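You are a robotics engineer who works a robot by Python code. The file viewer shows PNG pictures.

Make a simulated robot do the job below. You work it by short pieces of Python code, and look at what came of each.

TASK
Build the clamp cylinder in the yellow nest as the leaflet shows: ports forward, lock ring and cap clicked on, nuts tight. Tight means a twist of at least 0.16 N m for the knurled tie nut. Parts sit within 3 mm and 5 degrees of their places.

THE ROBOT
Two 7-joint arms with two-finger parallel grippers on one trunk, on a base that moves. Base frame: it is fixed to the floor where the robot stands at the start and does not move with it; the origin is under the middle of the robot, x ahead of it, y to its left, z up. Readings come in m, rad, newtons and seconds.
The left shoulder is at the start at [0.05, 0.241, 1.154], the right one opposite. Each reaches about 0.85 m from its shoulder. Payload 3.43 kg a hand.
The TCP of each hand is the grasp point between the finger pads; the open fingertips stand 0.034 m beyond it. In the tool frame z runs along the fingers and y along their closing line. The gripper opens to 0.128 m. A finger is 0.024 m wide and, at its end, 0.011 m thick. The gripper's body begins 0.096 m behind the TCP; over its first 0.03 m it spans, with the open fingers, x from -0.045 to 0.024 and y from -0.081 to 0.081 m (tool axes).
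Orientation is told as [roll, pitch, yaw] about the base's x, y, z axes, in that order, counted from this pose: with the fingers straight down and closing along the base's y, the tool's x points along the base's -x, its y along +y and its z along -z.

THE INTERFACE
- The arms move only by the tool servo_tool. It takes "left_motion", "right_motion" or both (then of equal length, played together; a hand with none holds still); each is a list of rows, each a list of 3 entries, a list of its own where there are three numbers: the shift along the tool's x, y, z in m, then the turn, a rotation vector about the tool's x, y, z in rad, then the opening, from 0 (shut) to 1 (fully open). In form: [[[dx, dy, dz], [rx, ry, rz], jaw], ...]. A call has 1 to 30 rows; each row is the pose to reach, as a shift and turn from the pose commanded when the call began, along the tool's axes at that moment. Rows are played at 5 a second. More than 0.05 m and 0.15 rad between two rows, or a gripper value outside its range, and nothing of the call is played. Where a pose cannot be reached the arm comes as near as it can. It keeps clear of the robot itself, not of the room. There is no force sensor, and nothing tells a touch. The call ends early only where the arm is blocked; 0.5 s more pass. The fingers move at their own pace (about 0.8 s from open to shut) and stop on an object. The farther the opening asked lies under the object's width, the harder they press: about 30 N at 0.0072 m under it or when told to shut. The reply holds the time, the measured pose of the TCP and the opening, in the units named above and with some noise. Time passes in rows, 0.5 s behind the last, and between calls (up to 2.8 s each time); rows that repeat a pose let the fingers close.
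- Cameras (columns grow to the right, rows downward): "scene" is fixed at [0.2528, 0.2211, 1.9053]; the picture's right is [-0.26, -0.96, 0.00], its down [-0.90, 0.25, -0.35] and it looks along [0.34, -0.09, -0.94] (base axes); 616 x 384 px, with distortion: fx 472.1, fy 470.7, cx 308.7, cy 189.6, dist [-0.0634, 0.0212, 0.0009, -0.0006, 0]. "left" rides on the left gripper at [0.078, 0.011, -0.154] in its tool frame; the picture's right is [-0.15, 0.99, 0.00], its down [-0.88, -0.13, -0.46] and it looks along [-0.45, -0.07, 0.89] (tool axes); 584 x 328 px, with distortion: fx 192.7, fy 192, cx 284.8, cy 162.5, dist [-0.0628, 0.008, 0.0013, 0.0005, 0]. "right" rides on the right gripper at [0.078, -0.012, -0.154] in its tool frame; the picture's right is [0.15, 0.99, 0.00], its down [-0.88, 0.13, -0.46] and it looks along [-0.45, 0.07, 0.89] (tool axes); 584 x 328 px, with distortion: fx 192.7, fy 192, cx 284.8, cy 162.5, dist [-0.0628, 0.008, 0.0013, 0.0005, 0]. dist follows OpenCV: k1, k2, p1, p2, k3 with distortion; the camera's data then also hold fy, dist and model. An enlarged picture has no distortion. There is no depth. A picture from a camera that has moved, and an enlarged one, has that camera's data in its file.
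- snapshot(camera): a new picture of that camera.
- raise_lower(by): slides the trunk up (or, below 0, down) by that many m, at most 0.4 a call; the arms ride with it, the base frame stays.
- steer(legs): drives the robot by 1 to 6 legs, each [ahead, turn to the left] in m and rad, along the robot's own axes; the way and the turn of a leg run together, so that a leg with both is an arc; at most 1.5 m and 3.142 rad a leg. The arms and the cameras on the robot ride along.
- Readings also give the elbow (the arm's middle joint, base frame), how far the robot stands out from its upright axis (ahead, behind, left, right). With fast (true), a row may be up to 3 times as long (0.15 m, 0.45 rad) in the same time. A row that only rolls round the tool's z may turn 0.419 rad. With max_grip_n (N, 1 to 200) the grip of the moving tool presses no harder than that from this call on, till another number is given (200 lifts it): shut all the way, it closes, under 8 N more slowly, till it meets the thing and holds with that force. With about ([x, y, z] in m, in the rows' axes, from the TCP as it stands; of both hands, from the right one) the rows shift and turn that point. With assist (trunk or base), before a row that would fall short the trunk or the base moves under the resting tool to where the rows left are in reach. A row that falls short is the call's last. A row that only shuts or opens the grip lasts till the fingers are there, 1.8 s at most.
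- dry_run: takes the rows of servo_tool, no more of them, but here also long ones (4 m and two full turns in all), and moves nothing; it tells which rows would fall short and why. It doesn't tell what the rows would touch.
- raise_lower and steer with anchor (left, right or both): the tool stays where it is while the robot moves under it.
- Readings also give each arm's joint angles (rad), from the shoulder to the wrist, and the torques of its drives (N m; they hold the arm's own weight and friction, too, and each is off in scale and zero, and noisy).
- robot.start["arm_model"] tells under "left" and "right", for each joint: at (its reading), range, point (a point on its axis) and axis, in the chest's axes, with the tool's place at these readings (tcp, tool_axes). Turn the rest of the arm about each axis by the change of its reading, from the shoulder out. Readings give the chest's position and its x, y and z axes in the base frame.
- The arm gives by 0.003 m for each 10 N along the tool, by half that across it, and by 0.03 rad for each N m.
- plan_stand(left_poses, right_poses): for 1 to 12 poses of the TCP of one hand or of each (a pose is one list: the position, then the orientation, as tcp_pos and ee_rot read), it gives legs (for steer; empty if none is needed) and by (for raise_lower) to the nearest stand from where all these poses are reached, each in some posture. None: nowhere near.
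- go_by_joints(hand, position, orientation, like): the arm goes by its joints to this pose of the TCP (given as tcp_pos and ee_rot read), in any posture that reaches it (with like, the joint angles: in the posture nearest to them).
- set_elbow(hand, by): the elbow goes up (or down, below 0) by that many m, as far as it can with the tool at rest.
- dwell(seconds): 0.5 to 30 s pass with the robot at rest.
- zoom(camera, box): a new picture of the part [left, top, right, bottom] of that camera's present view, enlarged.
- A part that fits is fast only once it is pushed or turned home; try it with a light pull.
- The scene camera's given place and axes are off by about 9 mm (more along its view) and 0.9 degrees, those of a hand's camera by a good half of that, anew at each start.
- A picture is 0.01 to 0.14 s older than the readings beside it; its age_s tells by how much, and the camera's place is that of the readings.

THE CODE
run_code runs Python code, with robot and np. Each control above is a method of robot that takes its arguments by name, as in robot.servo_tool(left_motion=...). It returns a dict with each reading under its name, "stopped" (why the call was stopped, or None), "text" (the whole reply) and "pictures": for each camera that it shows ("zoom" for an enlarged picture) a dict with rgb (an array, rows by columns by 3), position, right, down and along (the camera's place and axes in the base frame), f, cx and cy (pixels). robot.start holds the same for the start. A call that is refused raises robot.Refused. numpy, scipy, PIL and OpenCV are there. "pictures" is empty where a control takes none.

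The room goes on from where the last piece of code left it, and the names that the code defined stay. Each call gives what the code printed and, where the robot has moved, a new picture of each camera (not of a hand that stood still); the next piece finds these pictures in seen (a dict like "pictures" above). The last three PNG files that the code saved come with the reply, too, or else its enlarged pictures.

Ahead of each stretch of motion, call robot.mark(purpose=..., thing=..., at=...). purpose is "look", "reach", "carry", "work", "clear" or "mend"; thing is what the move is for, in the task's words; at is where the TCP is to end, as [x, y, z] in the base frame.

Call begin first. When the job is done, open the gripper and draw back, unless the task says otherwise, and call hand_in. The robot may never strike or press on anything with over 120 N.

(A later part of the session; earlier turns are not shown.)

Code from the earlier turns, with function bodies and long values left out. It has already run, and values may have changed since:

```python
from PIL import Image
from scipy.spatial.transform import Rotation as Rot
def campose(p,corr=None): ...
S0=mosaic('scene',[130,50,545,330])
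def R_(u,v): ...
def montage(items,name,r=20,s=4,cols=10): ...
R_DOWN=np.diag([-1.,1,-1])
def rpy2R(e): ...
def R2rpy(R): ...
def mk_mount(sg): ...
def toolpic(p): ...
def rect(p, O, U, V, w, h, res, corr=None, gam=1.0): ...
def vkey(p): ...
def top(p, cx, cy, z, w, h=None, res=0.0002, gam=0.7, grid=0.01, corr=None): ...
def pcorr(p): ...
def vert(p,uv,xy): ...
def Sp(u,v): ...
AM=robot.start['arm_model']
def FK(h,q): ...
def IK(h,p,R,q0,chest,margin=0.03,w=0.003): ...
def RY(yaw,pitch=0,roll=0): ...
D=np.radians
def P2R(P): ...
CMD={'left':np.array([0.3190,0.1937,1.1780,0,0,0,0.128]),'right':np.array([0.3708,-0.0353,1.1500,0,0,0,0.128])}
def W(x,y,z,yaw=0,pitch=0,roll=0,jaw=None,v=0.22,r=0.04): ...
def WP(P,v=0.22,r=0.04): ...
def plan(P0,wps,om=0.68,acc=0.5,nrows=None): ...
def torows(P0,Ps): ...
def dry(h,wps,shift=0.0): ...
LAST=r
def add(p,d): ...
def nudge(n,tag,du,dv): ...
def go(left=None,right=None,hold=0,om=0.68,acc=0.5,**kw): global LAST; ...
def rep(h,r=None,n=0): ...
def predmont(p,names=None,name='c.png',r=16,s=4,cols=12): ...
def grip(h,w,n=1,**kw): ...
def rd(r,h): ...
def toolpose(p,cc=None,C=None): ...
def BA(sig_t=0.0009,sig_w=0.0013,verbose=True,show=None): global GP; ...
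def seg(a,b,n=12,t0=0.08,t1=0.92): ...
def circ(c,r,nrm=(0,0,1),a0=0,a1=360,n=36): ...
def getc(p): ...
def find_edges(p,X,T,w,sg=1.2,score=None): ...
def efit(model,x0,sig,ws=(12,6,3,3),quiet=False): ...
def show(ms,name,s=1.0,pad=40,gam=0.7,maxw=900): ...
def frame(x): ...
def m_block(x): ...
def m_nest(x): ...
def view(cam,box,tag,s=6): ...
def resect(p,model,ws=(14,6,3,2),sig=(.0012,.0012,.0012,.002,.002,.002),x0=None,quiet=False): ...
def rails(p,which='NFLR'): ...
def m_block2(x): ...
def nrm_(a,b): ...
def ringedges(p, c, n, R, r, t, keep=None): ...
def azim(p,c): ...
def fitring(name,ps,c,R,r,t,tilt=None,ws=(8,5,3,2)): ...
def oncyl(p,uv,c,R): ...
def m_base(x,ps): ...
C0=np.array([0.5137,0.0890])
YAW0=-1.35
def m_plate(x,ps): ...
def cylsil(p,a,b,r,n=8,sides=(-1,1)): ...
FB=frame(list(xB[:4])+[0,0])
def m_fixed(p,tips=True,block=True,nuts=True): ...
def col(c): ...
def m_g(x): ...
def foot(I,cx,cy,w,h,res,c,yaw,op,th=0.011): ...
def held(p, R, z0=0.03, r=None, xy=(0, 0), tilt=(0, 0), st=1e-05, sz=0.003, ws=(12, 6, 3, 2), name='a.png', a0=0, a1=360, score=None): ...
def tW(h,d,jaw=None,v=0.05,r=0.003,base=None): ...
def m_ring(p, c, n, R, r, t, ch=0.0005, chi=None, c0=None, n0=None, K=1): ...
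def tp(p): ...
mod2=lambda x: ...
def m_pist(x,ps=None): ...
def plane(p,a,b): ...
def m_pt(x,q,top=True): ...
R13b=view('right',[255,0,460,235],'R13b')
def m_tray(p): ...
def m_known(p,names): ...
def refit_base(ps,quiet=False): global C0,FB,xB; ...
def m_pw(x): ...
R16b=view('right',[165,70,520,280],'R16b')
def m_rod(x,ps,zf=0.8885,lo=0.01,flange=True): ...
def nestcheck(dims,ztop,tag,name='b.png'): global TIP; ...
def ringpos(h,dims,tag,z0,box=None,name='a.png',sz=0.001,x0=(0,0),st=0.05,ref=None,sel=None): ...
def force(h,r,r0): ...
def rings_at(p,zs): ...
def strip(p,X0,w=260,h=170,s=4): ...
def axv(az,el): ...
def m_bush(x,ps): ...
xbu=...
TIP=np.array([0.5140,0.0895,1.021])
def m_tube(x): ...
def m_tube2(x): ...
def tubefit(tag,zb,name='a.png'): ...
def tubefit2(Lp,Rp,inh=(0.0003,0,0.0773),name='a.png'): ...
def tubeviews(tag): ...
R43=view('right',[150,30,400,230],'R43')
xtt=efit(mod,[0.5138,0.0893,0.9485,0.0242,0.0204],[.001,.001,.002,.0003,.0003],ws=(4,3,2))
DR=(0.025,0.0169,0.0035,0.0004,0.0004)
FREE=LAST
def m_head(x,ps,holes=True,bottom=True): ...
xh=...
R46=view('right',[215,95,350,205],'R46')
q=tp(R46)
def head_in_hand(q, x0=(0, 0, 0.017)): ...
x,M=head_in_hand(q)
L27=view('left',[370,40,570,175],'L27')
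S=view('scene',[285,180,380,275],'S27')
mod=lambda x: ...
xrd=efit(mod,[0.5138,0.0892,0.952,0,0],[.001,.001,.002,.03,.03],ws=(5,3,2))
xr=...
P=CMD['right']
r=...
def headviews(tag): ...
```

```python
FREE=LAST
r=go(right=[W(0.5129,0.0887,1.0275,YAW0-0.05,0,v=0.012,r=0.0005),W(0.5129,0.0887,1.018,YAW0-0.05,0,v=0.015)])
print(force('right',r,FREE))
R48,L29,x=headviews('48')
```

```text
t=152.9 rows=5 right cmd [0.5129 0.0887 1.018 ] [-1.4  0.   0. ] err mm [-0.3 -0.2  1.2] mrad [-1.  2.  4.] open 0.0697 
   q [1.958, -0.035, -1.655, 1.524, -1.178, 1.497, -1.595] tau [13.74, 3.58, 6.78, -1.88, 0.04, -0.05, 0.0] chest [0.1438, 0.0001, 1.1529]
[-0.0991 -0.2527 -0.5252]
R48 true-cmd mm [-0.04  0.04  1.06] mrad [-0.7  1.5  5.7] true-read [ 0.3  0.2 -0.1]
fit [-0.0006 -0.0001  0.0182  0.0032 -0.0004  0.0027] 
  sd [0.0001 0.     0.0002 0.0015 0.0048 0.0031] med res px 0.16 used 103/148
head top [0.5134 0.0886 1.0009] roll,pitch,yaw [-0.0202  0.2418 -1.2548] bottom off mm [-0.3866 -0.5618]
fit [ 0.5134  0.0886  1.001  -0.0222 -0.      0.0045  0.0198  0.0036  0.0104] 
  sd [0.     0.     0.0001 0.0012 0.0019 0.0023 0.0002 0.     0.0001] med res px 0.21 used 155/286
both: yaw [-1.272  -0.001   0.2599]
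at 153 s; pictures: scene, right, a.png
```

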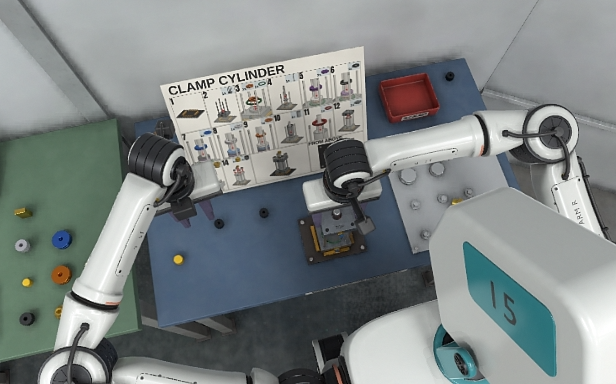

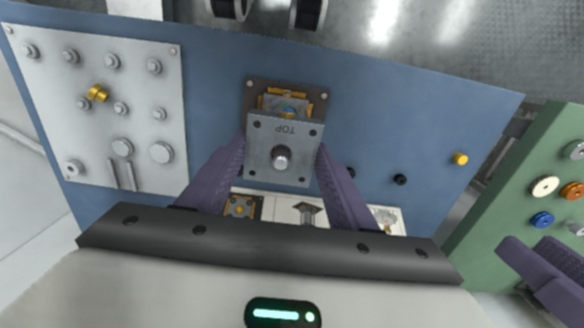

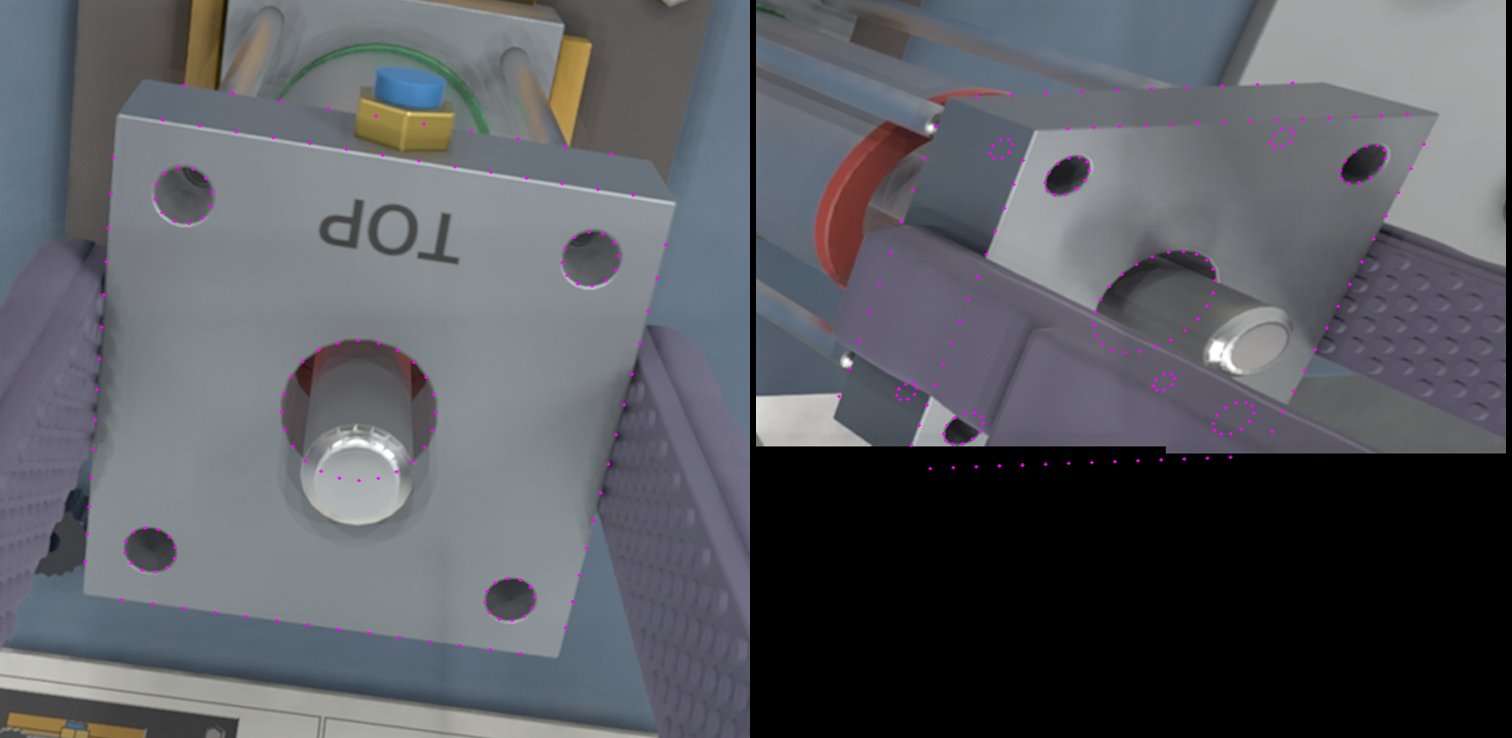

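```python
r=go(right=[W(0.5132,0.0892,1.012,YAW0-0.05,0,v=0.025,r=0.001),W(0.5132,0.0892,0.9882,YAW0-0.05,0,v=0.025)])
print(force('right',r,FREE))
R49,L30,x=headviews('49')
```

```text
t=154.7 rows=7 right cmd [0.5132 0.0892 0.9882] [-1.4  0.   0. ] err mm [-1.2 -0.2  1.8] mrad [-1.  4.  4.] open 0.0697 
   q [1.911, -0.037, -1.695, 1.548, -1.223, 1.449, -1.578] tau [14.72, 2.58, 6.78, -2.21, 0.08, 0.05, -0.11] chest [0.1435, 0.0, 1.1524]
[-0.3274  0.6782  0.4266]
R49 true-cmd mm [ 0.24 -0.42  0.32] mrad [0.5 3.1 4.6] true-read [ 1.4 -0.2 -1.5]
fit [-0.0007 -0.0001  0.0144 -0.0001 -0.0014  0.0231] 
  sd [0.0001 0.0001 0.0002 0.0017 0.0058 0.0034] med res px 0.15 used 74/148
head top [0.5141 0.0887 0.9741] roll,pitch,yaw [ 0.1014  1.5017 -1.1335] bottom off mm [-0.0912 -0.4751]
fit [ 0.5141  0.0887  0.974  -0.0201  0.0018  0.0261  0.0198  0.0036  0.0104] 
  sd [0.     0.0001 0.0001 0.0016 0.003  0.0031 0.0002 0.0001 0.0001] med res px 0.29 used 115/286
both: yaw [-1.1502  0.1017  1.4935]
at 155 s; pictures: scene, right, a.png
```

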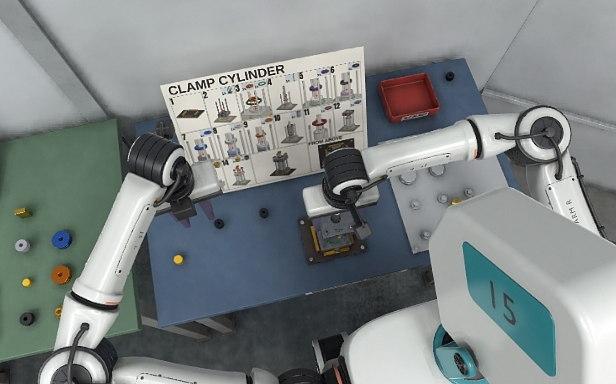

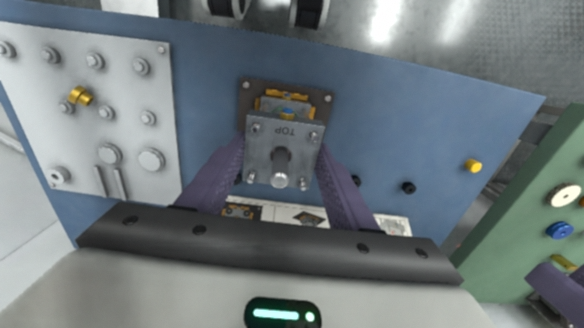

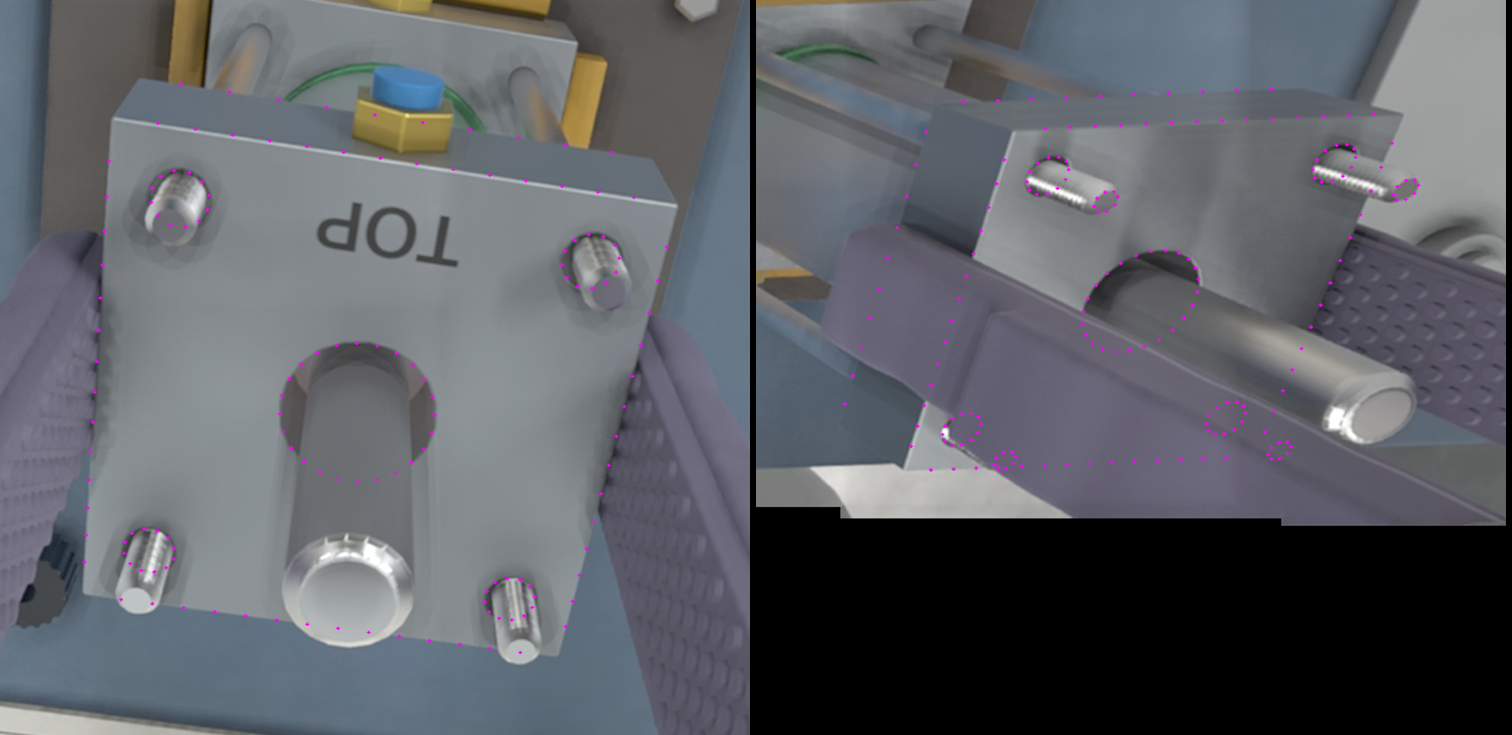

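```python
r=go(right=[W(0.5126,0.0896,0.9868,YAW0-0.2,-1.2,v=0.008,r=0.0005),W(0.5126,0.0896,0.9848,YAW0-0.2,-1.2,v=0.008)])
print(force('right',r,FREE))
def headviews(tag,x0):
    Rp=view('right',[195,45,390,225],'R'+tag); pt,Rt=resect(Rp,m_fixed); x,M=head_in_hand(tp(Rp),x0)
    Rh=Rt@Rot.from_euler('xyz',[x[4],x[5],x[3]]).as_matrix()@R_DOWN; c=pt+Rt@x[:3]; e=Rot.from_matrix(Rh).as_euler('xyz')
    print('head top',c,'roll,pitch,yaw',np.degrees(e),'bottom off mm',1e3*((c-0.02*Rh[:,2])[:2]-[0.5137,0.0892]))
    Lp=view('left',[370,40,570,185],'L'+tag); resect(Lp,m_fixed,quiet=True); m_head.c=c
    x2=efit(lambda x:m_head(x,[Rp,Lp]),[*c,e[2],e[0],e[1],0.02,0.0036,0.0103],[.001,.001,.001,.01,.01,.01,.0003,.0001,.0001],ws=(5,3,2)); print('both: yaw',np.degrees(x2[3:6]))
    show(m_head(x2,[Rp,Lp]),'a.png',s=1.8,pad=70,maxw=750); return Rp,Lp,x2
R50,L31,x=headviews('50',(-0.0007,0,0.0144))
```

```text
t=155.4 rows=3 right cmd [0.5126 0.0896 0.9848] [-1.6 -1.2  0. ] err mm [-0.6 -0.9  1.2] mrad [ 3. -0.  0.] open 0.0697 
   q [1.916, -0.038, -1.702, 1.569, -1.243, 1.431, -1.55] tau [13.21, 1.8, 5.91, -1.7, 0.08, -0.11, 0.0] chest [0.1437, -0.0001, 1.1529]
[-0.6678  1.6404 -3.8249]
R50 true-cmd mm [ 0.19 -0.3   1.81] mrad [ 4.5  1.2 -0.7] true-read [0.8 0.6 0.6]
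fit [-0.0007 -0.0001  0.0144  0.0003 -0.0024  0.0241] 
  sd [0.0001 0.0001 0.0002 0.0017 0.0065 0.0035] med res px 0.18 used 68/148
head top [0.5138 0.0892 0.9722] roll,pitch,yaw [ 0.3885  0.2553 -1.6097] bottom off mm [0.0259 0.1797]
fit [ 0.5138  0.0893  0.9723 -0.0283  0.0038  0.0057  0.0198  0.0036  0.0104] 
  sd [0.     0.0001 0.0001 0.0016 0.0028 0.0028 0.0002 0.0001 0.0001] med res px 0.25 used 117/286
both: yaw [-1.6202  0.2183  0.3261]
at 155 s; pictures: scene, a.png
```

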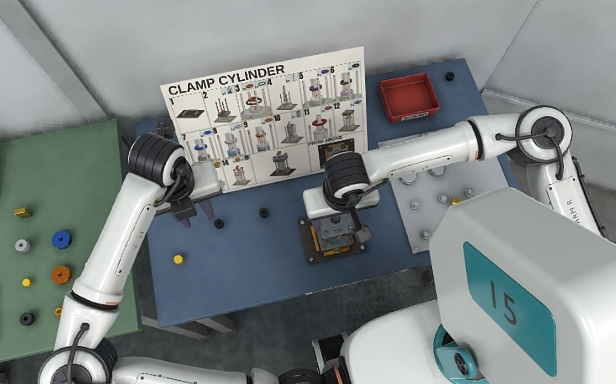

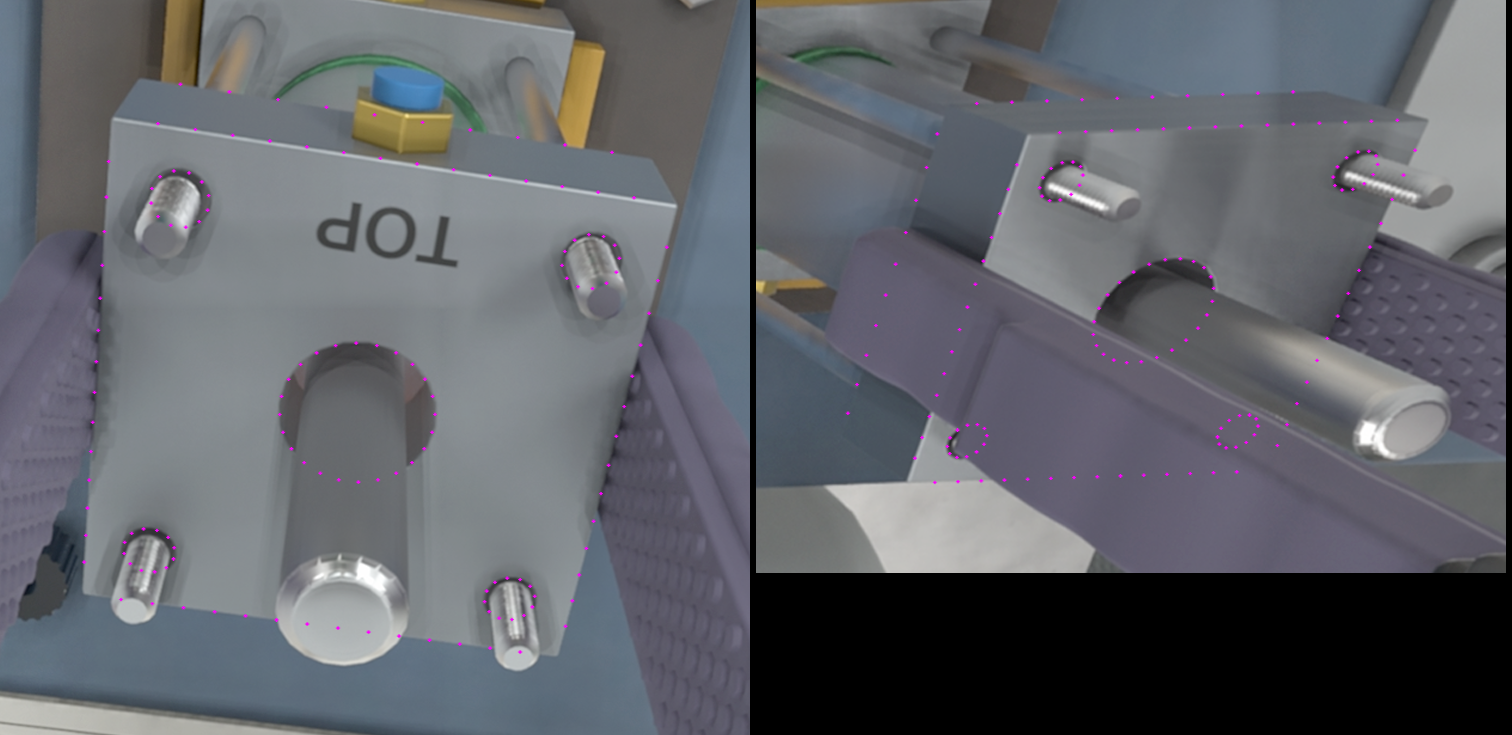

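```python
import inspect
print(xbu)
cb=np.array(xbu[:3]); ab=axv(xbu[3],xbu[4])
def bushpose(th,depth=0.007,xoff=0.0):
    P=np.array([0,0,0,xbu[3]-np.pi,D(th),0,0.038]); R=P2R(P); P[:3]=cb+ab*depth-R[:,2]*0.034+R[:,0]*xoff; return P
for th in (45,52,58,64):
    G=bushpose(th); H=G.copy(); H[:3]-=P2R(G)[:,2]*0.05; H[2]+=0.02
    print(th,G, dry('right',[W(0.5126,0.0896,1.09,-1.55,jaw=0.085),W(0.49,-0.1,1.07,-60,th/2),WP(H),WP(G),W(0.49,-0.1,1.07,-110,th/2),W(0.514,0.089,1.07,-91.35,th-71.9),W(0.514,0.089,1.005,-91.35,th-71.9)]))
print(LAST['text'])
```

```text
[ 0.5042 -0.2242  0.8616  0.8919 -0.3158  0.0138  0.01    0.009   0.0209  0.0073]
45 [ 0.4933 -0.2377  0.8834 -2.2497  0.7854  0.      0.038 ] right hand would fall short: row 6, 7 (row 6: the arm would meet the robot's body; short by 0.024 m and 0.122 rad; no clear posture reaches the last pose from here; it does with the tool turned by [0.192, 0.157, -0.087] rad about the base axes; with assist the robot looks for a place from which the rows are in reach)
52 [ 0.4915 -0.2399  0.8803 -2.2497  0.9076  0.      0.038 ] right hand would fall short: row 6, 7 (row 6: the arm would meet the robot's body; short by 0.009 m and 0.035 rad; another posture of the arm reaches the last pose; with assist the robot looks for a place from which the rows are in reach)
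58 [ 0.4902 -0.2414  0.8774 -2.2497  1.0123  0.      0.038 ] right hand would fall short: row 5 (row 5: joint 4 at its end (1 is at the shoulder); short by 0.134 m and 0.349 rad; another posture of the arm reaches the last pose; with assist the robot looks for a place from which the rows are in reach)
64 [ 0.4892 -0.2428  0.8743 -2.2497  1.117   0.      0.038 ] right hand would fall short: row 5 (row 5: joint 4 at its end (1 is at the shoulder); short by 0.136 m and 0.384 rad; another posture of the arm reaches the last pose; with assist the robot looks for a place from which the rows are in reach)
t: 155.4
left_tcp_pos: [0.5608, 0.3497, 1.0795]
left_ee_rot: [0.0, 0.0, -3.057]
left_opening: 0.0351
left_joint angles: [2.201, 1.129, -1.84, 1.785, -1.246, 1.81, 0.745]
left_joint torques: [8.81, -5.16, 6.54, -2.28, -0.02, 0.02, -0.01]
left_elbow: [0.3174, 0.516, 1.2391]
right_tcp_pos: [0.512, 0.0887, 0.986]
right_ee_rot: [0.003, -0.021, -0.027]
right_opening: 0.0697
right_joint angles: [1.916, -0.038, -1.702, 1.569, -1.243, 1.431, -1.55]
right_joint torques: [13.21, 1.8, 5.91, -1.7, 0.08, -0.11, 0.0]
right_elbow: [0.4858, -0.2108, 1.256]
right joints allow a turn about the tool's z of: [3.84, -1.396]
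trunk travel left (down, up): [-0.325, 0.076]
robot x, y, heading: [0.1439, 0.0005, -0.002]
stands out: [0.516, 0.28, 0.579, 0.294]
chest position: [0.1437, -0.0001, 1.1529]
chest axes: [[1.0, 0.0, 0.0], [0.0, 1.0, 0.0001], [0.0, -0.0001, 1.0]]
at 155 s; pictures: scene
```

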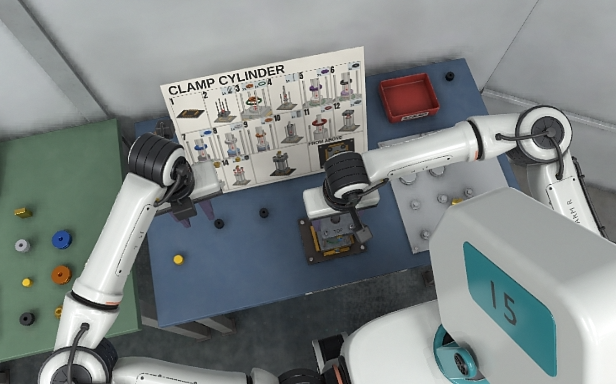

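```python
for th in (52,55,58,62):
    G=bushpose(th); H=G.copy(); H[:3]-=P2R(G)[:,2]*0.04; H[2]+=0.02
    U=G.copy(); U[2]+=0.06
    print(th, dry('right',[W(0.5126,0.0896,1.09,-1.55,jaw=0.085),W(0.50,-0.1,1.07,-60,th/3),W(0.48,-0.24,0.97,-110,th*0.8),WP(H),WP(G),WP(U),W(0.51,-0.12,1.03,-70,th/3),W(0.514,0.089,1.08,-1.35,th-71.9),W(0.514,0.089,1.005,-1.35,th-71.9)]))
print([ (j['range']) for j in AM['right']['joints']] if 'joints' in AM['right'] else AM['right'])
```

```text
52 every row is in reach
55 every row is in reach
58 every row is in reach
62 every row is in reach
{'at': [1.90346, 0.26948, -1.20375, 1.63433, -1.18979, 1.9813, -1.6352], 'range': [[-1.15192, 2.96706], [-0.40143, 2.56563], [-2.56563, 2.56563], [0.03491, 2.51327], [-2.86234, 2.86234], [-2.00713, 2.00713], [-3.00197, 3.00197]], 'point': [[0.05, -0.1767, 0.0], [0.05, -0.2411, 0.0], [0.1347, -0.2659, 0.0293], [0.3348, -0.3057, 0.106], [0.3588, -0.2221, 0.1512], [0.371, -0.0354, 0.2327], [0.371, -0.0354, 0.1777]], 'axis': [[0.0, -1.0, 0.0], [0.3266, 0.0, -0.9452], [0.911, -0.2663, 0.3148], [-0.3952, -0.3459, 0.851], [0.0596, 0.9148, 0.3995], [-0.9979, 0.065, 0.0], [0.0001, 0.0005, -1.0]], 'slides': [False, False, False, False, False, False, False], 'tcp': [0.371, -0.0353, -0.0033], 'tool_axes': [[-1.0, 0.0006, -0.0001], [0.0006, 1.0, 0.0005], [0.0001, 0.0005, -1.0]]}
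at 155 s; pictures: scene
```

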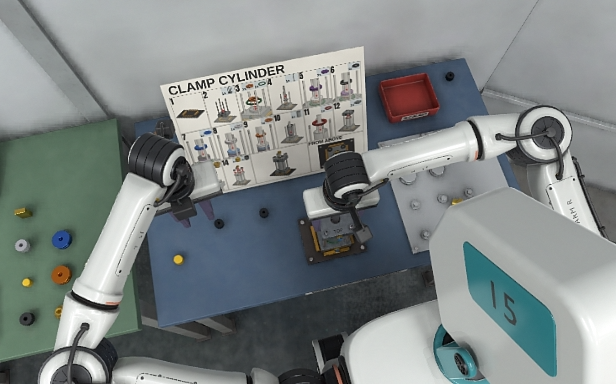

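```python
TH=58
G=bushpose(TH); H=G.copy(); H[:3]-=P2R(G)[:,2]*0.035; H[2]+=0.012
robot.mark(purpose='clear',thing='top head',at=[0.5126,0.0896,1.07])
grip('right',0.086)
P=CMD['right'].copy()
go(right=[W(0.5126,0.0896,1.005,-1.55,-1.2,jaw=0.086,v=0.08,r=0.005),W(0.5126,0.0896,1.072,-1.55,0,jaw=0.086,v=0.2)])
robot.mark(purpose='reach',thing='brass bush',at=[float(v) for v in G[:3]])
H1=H.copy(); H1[:3]+=[-0.005,-0.007,0.035]; H1[3]+=D(5); H1[4]-=D(3)
r=go(right=[W(0.505,-0.06,1.08,-45,TH*0.25,jaw=0.06),W(0.48,-0.22,0.99,-105,TH*0.75,jaw=0.04),WP(H1,v=0.15,r=0.02),WP(H,v=0.06)],hold=1)
print(r['text'])
R51=view('right',[195,45,390,225],'R51'); L32=view('left',[370,40,570,185],'L32')
Image.fromarray(R51['rgb']).save('a.png'); Image.fromarray(L32['rgb']).save('b.png')
```

```text
t=156.0 rows=1 right cmd [0.5126 0.0896 0.9848] [-1.6 -1.2  0. ] err mm [ 0.  -0.2  1. ] mrad [ 2. -1.  1.] open 0.0854 
   q [1.916, -0.04, -1.703, 1.571, -1.244, 1.431, -1.548] tau [12.91, 3.05, 5.84, -1.41, 0.08, -0.06, -0.14] chest [0.1438, 0.0, 1.1529]
t=157.6 rows=5 right cmd [0.5126 0.0896 1.072 ] [-1.6  0.   0. ] err mm [-0.7 -1.7  0.4] mrad [ 2. -3. -3.] open 0.0854 
   q [2.039, -0.037, -1.587, 1.454, -1.105, 1.59, -1.62] tau [12.77, 2.93, 5.59, -2.6, 0.1, 0.04, -0.1] chest [0.1437, 0.0, 1.1527]
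t=162.8 rows=23 right cmd [ 0.4716 -0.2645  0.908 ] [-128.9   58.     0. ] err mm [-2.9  2.2  0.3] mrad [-2.  1. -0.] open 0.0376 
   q [1.754, 2.023, -2.217, 2.391, -1.134, 0.503, -1.033] tau [0.71, -2.38, 4.86, 2.79, 0.5, -0.58, 0.03] chest [0.1433, 0.0001, 1.1533]
t: 162.8
left_tcp_pos: [0.5608, 0.3498, 1.0793]
left_ee_rot: [0.0, 0.0, -3.057]
left_opening: 0.0351
left_joint angles: [2.203, 1.127, -1.838, 1.784, -1.244, 1.812, 0.745]
left_joint torques: [9.36, -5.87, 6.38, -2.35, 0.0, 0.01, -0.02]
left_elbow: [0.316, 0.5139, 1.236]
right_tcp_pos: [0.4687, -0.2623, 0.9083]
right_ee_rot: [0.001, 1.01, -2.249]
right_opening: 0.0376
right_joint angles: [1.754, 2.023, -2.217, 2.391, -1.134, 0.503, -1.033]
right_joint torques: [0.71, -2.38, 4.86, 2.79, 0.5, -0.58, 0.03]
right_elbow: [0.077, -0.5268, 1.1186]
right joints allow a turn about the tool's z of: [6.283, -2.094]
trunk travel left (down, up): [-0.325, 0.076]
robot x, y, heading: [0.1439, 0.0005, -0.002]
stands out: [0.516, 0.28, 0.579, 0.595]
chest position: [0.1433, 0.0001, 1.1533]
chest axes: [[1.0, 0.0, 0.0], [0.0, 1.0, 0.0], [0.0, 0.0, 1.0]]
at 163 s; pictures: scene, right, a.png, b.png
```

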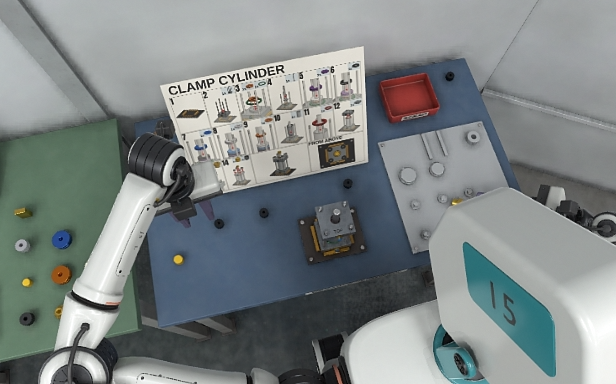

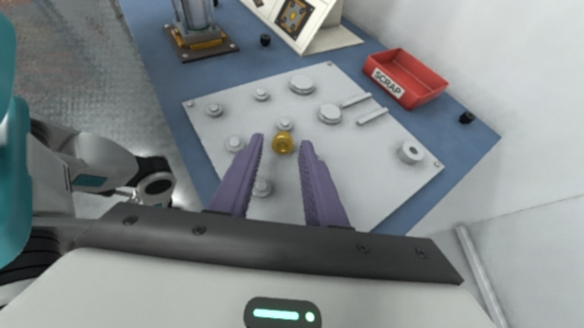

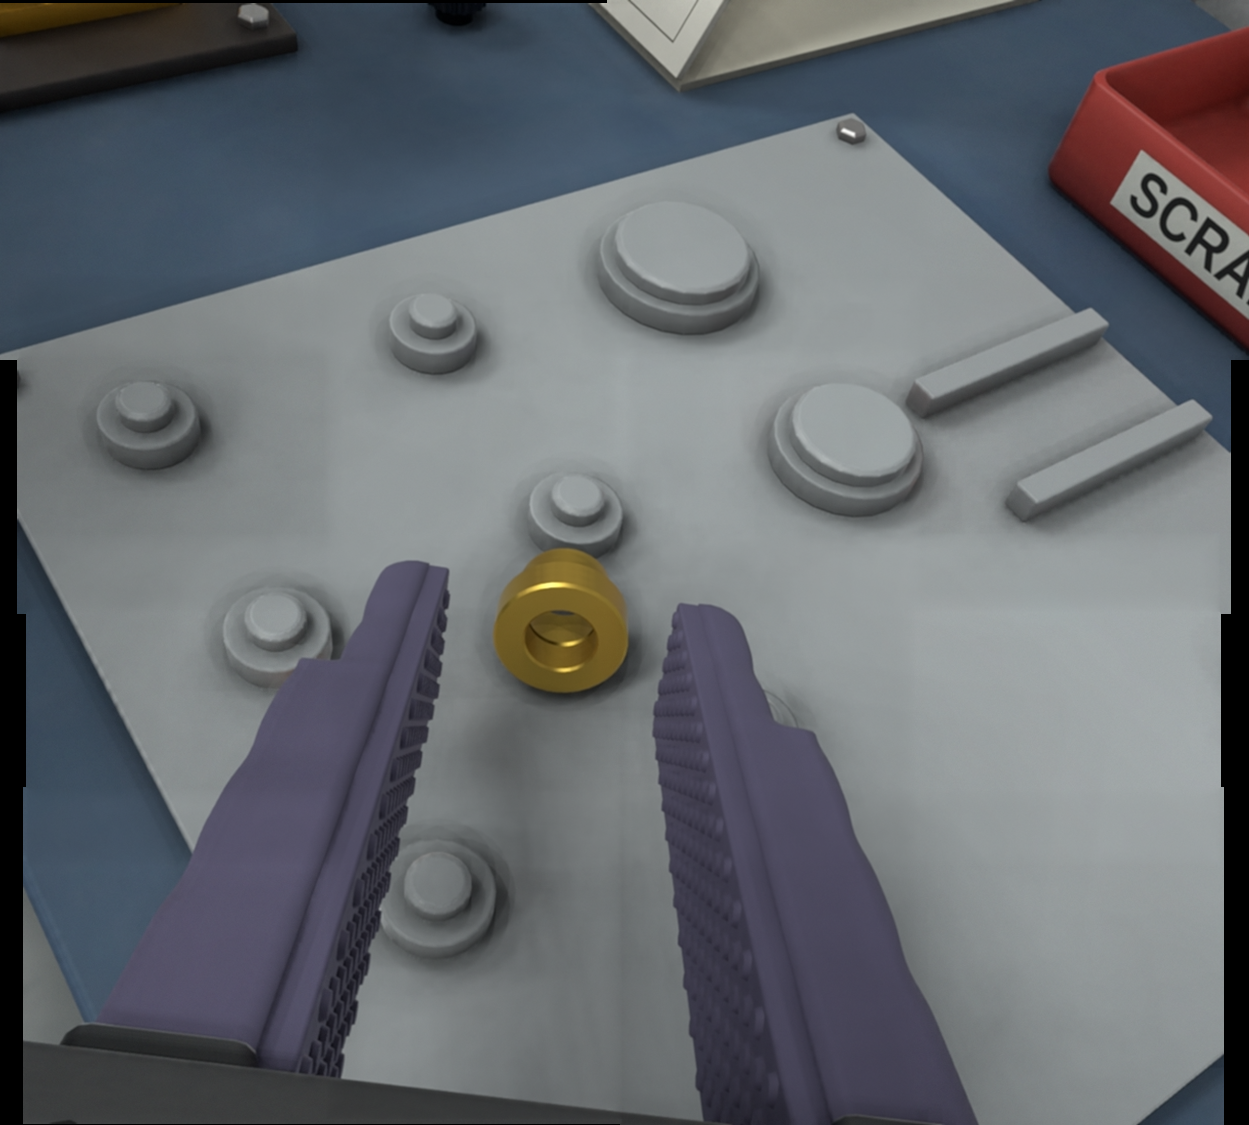

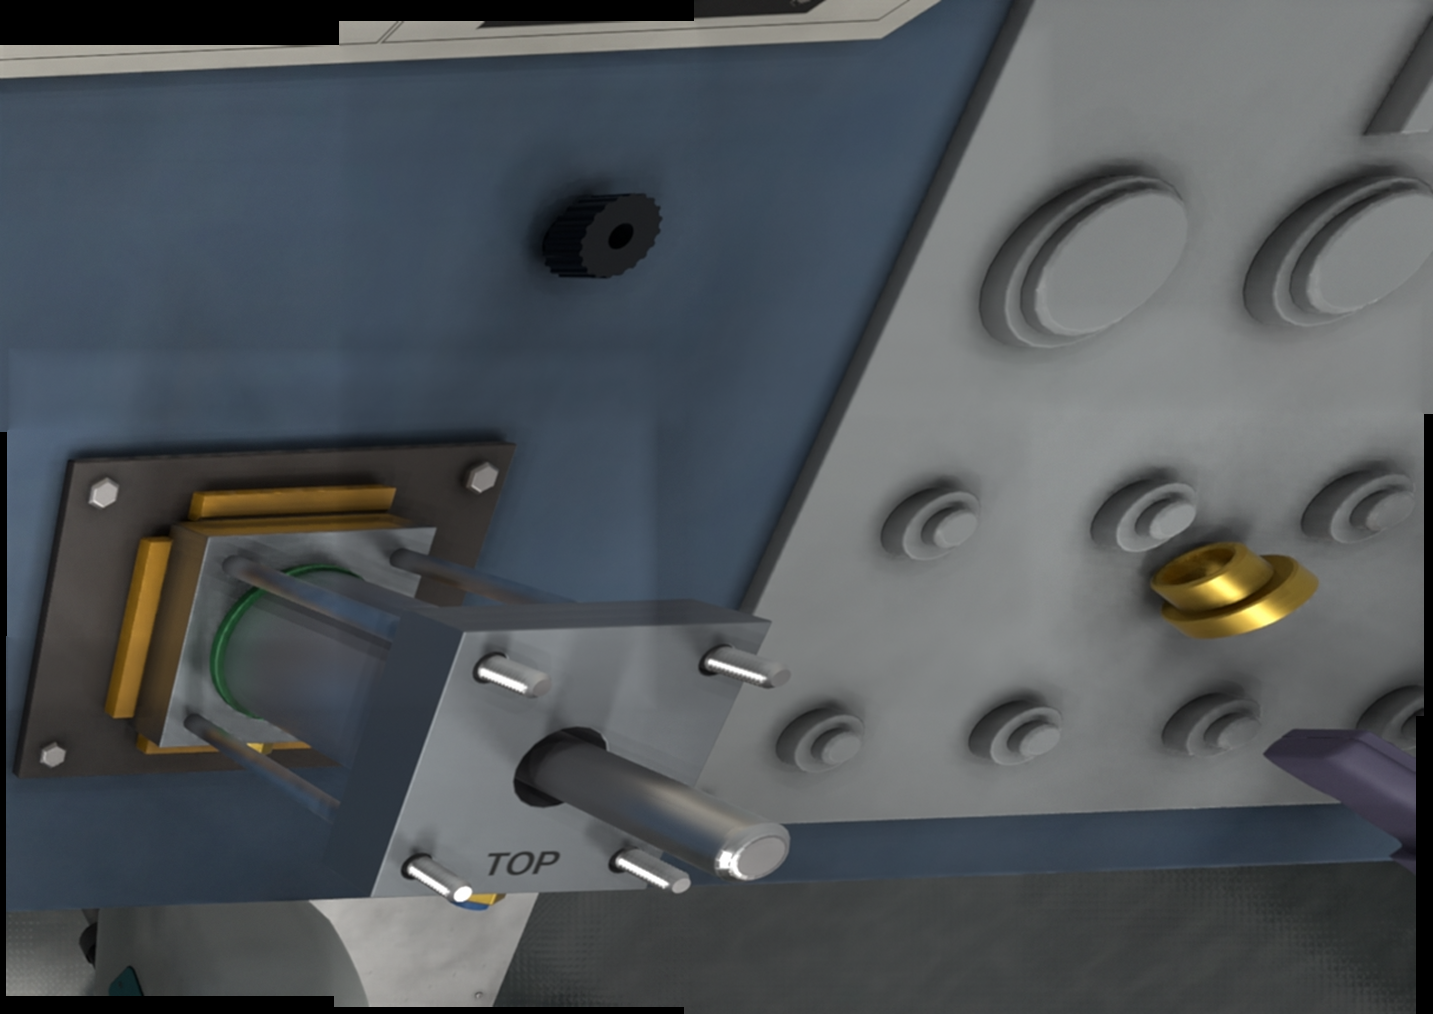

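```python
R51b=view('right',[170,20,480,235],'R51b',s=5)
pt,Rt=resect(R51b,m_tray,ws=(20,10,5,3,2),sig=(.002,.002,.002,.003,.003,.003))
resect(L32,lambda p:m_fixed(p,block=False))
print(pt,pt-CMD['right'][:3])
def m_bush2(x,ps):
    c=np.array(x[:3]); a=axv(x[3],x[4]); Rf,Rs,tf,L,rb=x[5:10]; M=[]
    for p in ps:
        d=campose(p,getc(p))[0]-np.array([0.511,-0.219,0.858]); a0=axv(D(52),D(-17)); u=np.array([1.,0,0])-a0*a0[0]; u/=np.linalg.norm(u); v=np.cross(a0,u); az=np.degrees(np.arctan2(d@v,d@u))
        if d@a0<0:
            M+=[(p,circ(c+a*0.0003,Rf,a,az+90,az+270,n=20)),(p,circ(c,rb,a,n=20)),(p,circ(c+a*tf,Rf,a,az-70,az+70,n=14)),(p,circ(c+a*L,Rs,a,az-40,az+40,n=8))]
        else: M+=m_bush(x,[p])
    return M
xb3=efit(lambda x:m_bush2(x,[R51b,L32]),xbu,[.001,.001,.001,.05,.03,.0002,.0002,.0003,.0003,.0003],ws=(8,5,3,2)); print(np.degrees(xb3[3:5]))
show(m_bush2(xb3,[R51b,L32]),'a.png',s=3,pad=40)
show(m_tray(R51b),'b.png',s=1)
R52=view('right',[140,0,260,70],'R52'); Image.fromarray(R52['rgb']).save('c.png')
```

```text
R51b true-cmd mm [-1.42  2.31  0.32] mrad [-0.9  0.4 -0.1] true-read [ 1.5  0.1 -0. ]
L32 true-cmd mm [-0.8   0.37  0.44] mrad [-0.4 -1.4 -3.9] true-read [-1.6  0.6  1.1]
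[ 0.4702 -0.2622  0.9083] [-0.0014  0.0023  0.0003]
fit [ 0.5044 -0.224   0.8616  0.9287 -0.3269  0.0137  0.01    0.0089  0.0209  0.0075] 
  sd [0.0002 0.0001 0.0002 0.0145 0.0179 0.0001 0.0001 0.0002 0.0003 0.0002] med res px 0.33 used 62/126
[ 53.2095 -18.7294]
at 163 s; pictures: a.png, b.png, c.png
```

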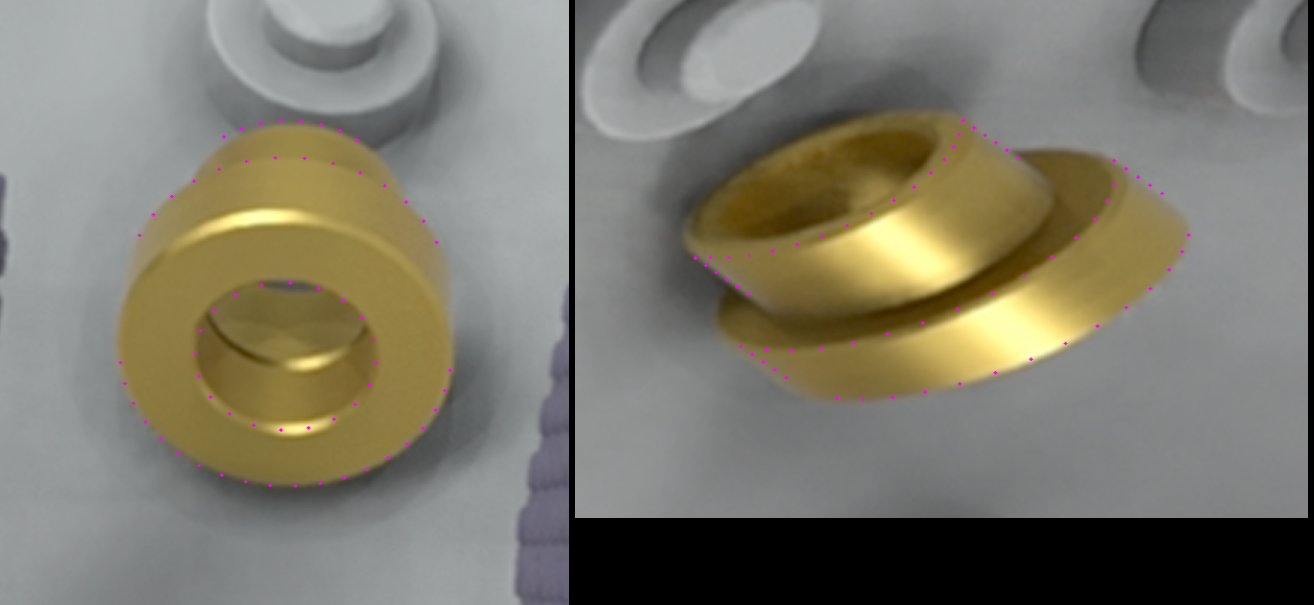

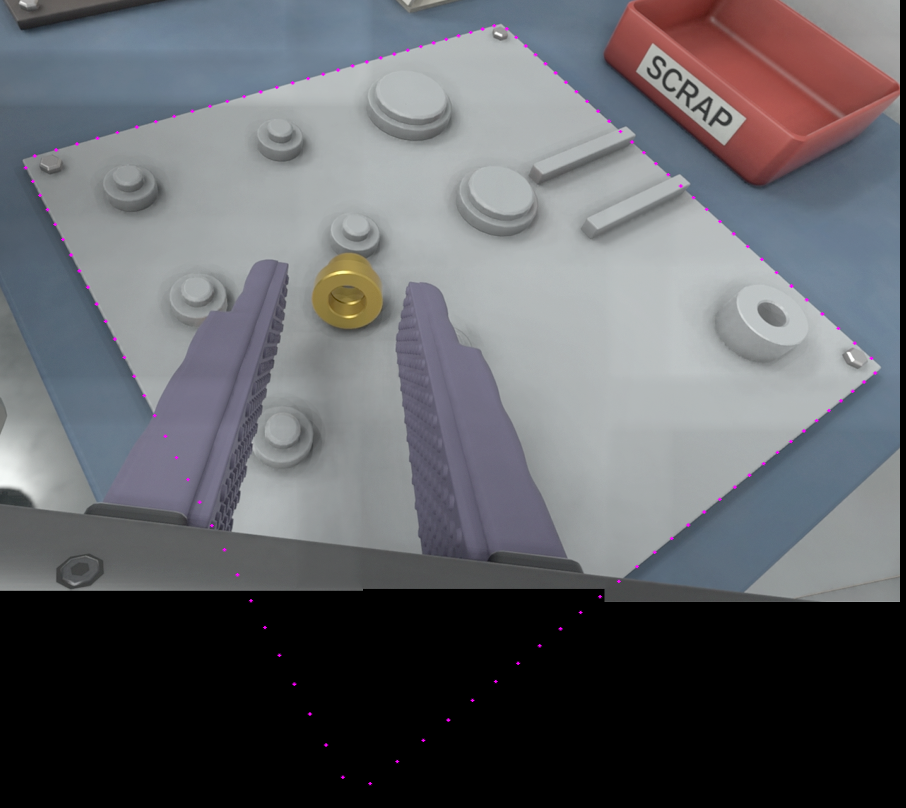

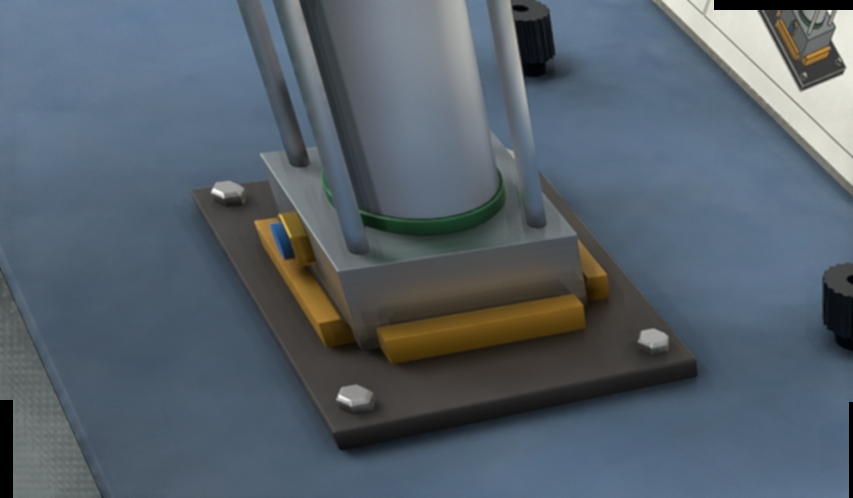

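```python
RD=view('right',[420,80,520,150],'RD'); RD['corr']=R51b['corr']
RC=view('right',[235,20,300,65],'RC'); RC['corr']=R51b['corr']
SD=view('scene',[370,50,490,130],'SD')
Image.fromarray(RD['rgb']).save('b.png'); Image.fromarray(SD['rgb']).save('c.png')
xbu=xb3.copy(); xbu[3]=D(52.5); cb=np.array(xbu[:3]); ab=axv(xbu[3],xbu[4])
G=bushpose(TH,depth=0.0072); G[:3]+=[0.0006,-0.0009,0.0]
G0=G.copy(); G0[:3]-=P2R(G)[:,2]*0.012; G0[2]+=0.001
r=go(right=[WP(G0,v=0.07,r=0.01),WP(G,v=0.04)],hold=1)
R53=view('right',[170,20,480,235],'R53',s=5); pt,Rt=resect(R53,m_tray,ws=(20,10,5,3,2),sig=(.002,.002,.002,.003,.003,.003))
print('bush face in tool',Rt.T@(cb-pt),'axis',Rt.T@ab,'low corner z',(pt+Rt@[-0.012,0,0.034])[2])
R53b=view('right',[230,100,340,190],'R53b'); L33=view('left',[500,85,584,160],'L33')
Hh=max(R53b['rgb'].shape[0],L33['rgb'].shape[0]); Image.fromarray(np.hstack([np.pad(q['rgb'],((0,Hh-q['rgb'].shape[0]),(0,0),(0,0))) for q in(R53b,L33)])).save('a.png')
```

```text
t=164.4 rows=6 right cmd [ 0.4916 -0.2423  0.8773] [-127.5   58.     0. ] err mm [-1.6  1.3  0.8] mrad [ 2. -1.  2.] open 0.0376 
   q [1.691, 1.799, -2.304, 2.325, -1.061, 0.284, -1.114] tau [3.06, -0.8, 4.65, 3.01, 0.26, -0.34, 0.0] chest [0.1433, 0.0001, 1.1528]
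R53 true-cmd mm [-0.81  1.67  0.37] mrad [ 0.5 -0.5 -0.8] true-read [ 0.7  0.3 -0.4]
bush face in tool [-0.0022  0.0006  0.0268] axis [ 0.2289 -0.0008  0.9735] low corner z 0.8494764170306185
at 164 s; pictures: scene, right, b.png, c.png, a.png
```

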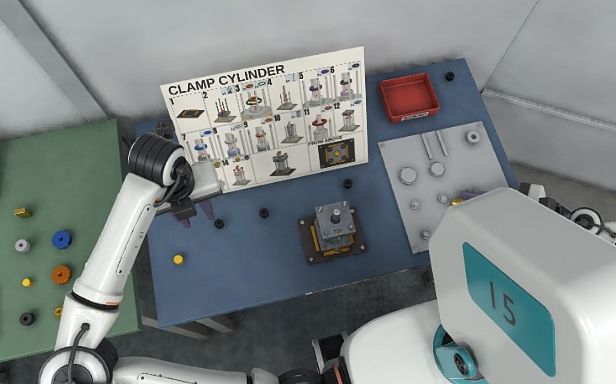

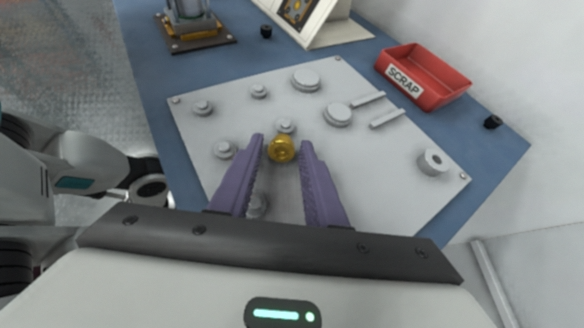

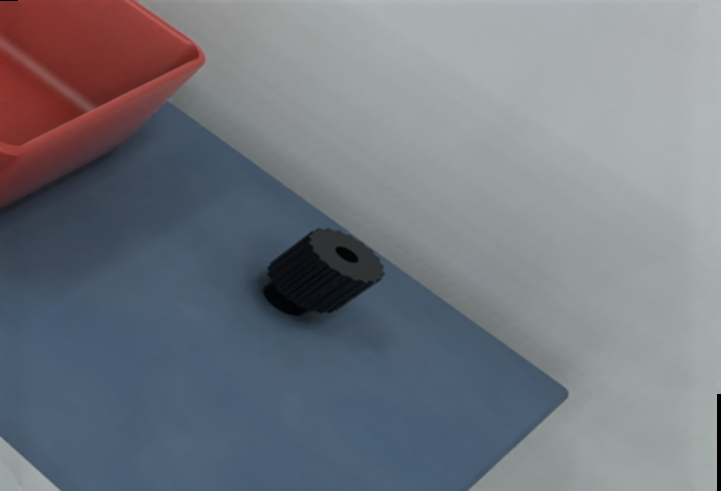

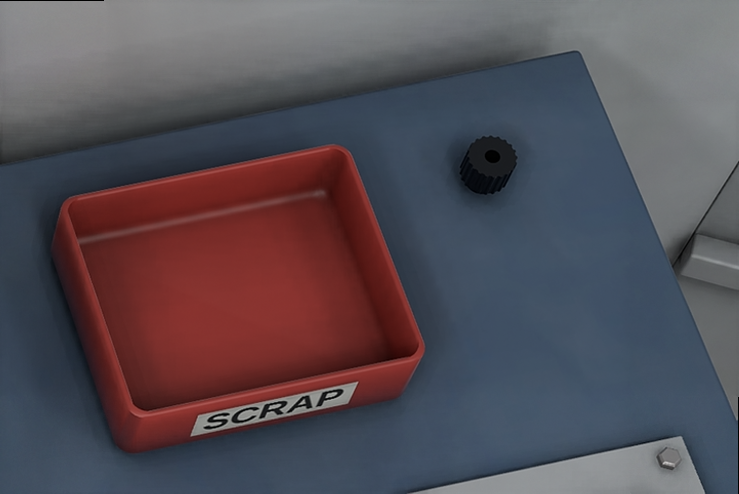

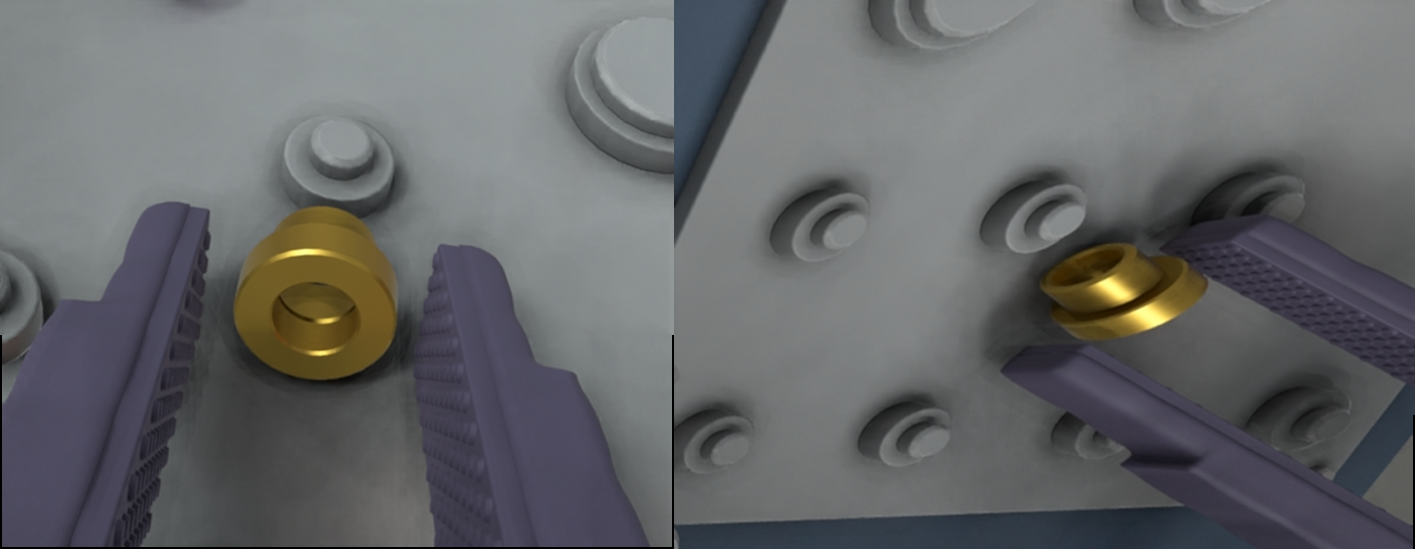

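```python
grip('right',0.0175)
BT=np.array([-0.0022,0,0.0268]); tilt=13.2
def bushplace(c,yaw=-1.35,pitch=-tilt,roll=0,jaw=0.0175):
    P=np.array([0,0,0,D(yaw),D(pitch),D(roll),jaw]); P[:3]=np.array(c)-P2R(P)@BT; return P
T1=bushplace([TIP[0]+0.0004,TIP[1],TIP[2]+0.021+0.010]); T0=T1.copy(); T0[2]+=0.025
robot.mark(purpose='carry',thing='brass bush',at=[float(v) for v in bushplace([0.5138,0.0893,0.9813])[:3]])
U=CMD['right'].copy(); U[2]+=0.06
wp=[WP(U,v=0.15,r=0.03),W(0.505,-0.13,1.04,-70,TH/3),WP(T0,v=0.2,r=0.02),WP(T1,v=0.05)]
Ps=plan(CMD['right'],wp)
bot=np.array([p[:3]+P2R(p)@(BT+0.021*np.array([np.sin(D(tilt)),0,np.cos(D(tilt))])) for p in Ps]); print(np.round(bot[-12:],3))
print(robot.dry_run(right_motion=torows(CMD['right'],Ps))['text'] if len(Ps)<=30 else len(Ps))
```

```text
t=165.4 rows=1 right cmd [ 0.4916 -0.2423  0.8773] [-127.5   58.     0. ] err mm [-1.7  1.2  0.8] mrad [ 2. -1.  2.] open 0.0264 
   q [1.689, 1.799, -2.304, 2.325, -1.061, 0.284, -1.112] tau [3.35, -1.26, 4.51, 2.86, 0.35, -0.46, -0.06] chest [0.1433, 0.0001, 1.1528]
[[ 0.498 -0.097  0.999]
 [ 0.498 -0.08   1.006]
 [ 0.498 -0.061  1.011]
 [ 0.499 -0.042  1.017]
 [ 0.501 -0.022  1.023]
 [ 0.503 -0.002  1.029]
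 [ 0.505  0.019  1.035]
 [ 0.508  0.04   1.041]
 [ 0.511  0.062  1.048]
 [ 0.514  0.082  1.051]
 [ 0.514  0.089  1.038]
 [ 0.514  0.09   1.031]]
every row is in reach
at 165 s; pictures: scene, right
```

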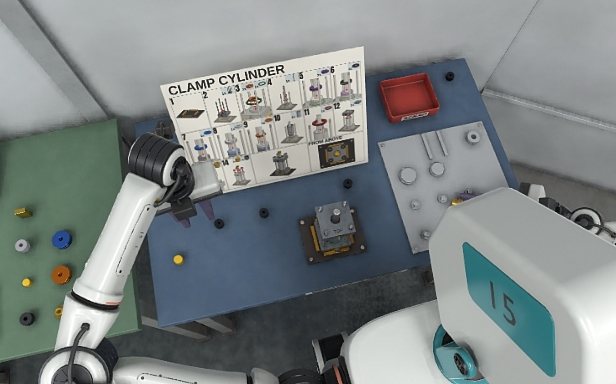

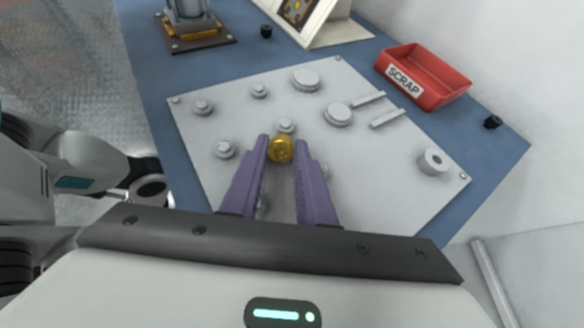

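```python
r=go(right=Ps,hold=1)
R54=view('right',[195,45,390,225],'R54'); L34=view('left',[370,40,584,200],'L34')
Image.fromarray(R54['rgb']).save('a.png'); Image.fromarray(L34['rgb']).save('b.png')
```

```text
t=170.4 rows=24 right cmd [0.5061 0.0897 1.0776] [ -1.4 -13.2   0. ] err mm [-0.4  0.4 -0.3] mrad [ 5.  0. -0.] open 0.0264 
   q [2.077, -0.035, -1.539, 1.632, -1.295, 1.576, -1.445] tau [12.52, 3.9, 5.92, -2.6, -0.06, 0.1, 0.0] chest [0.1432, 0.0001, 1.1534]
at 170 s; pictures: scene, right, a.png, b.png
```

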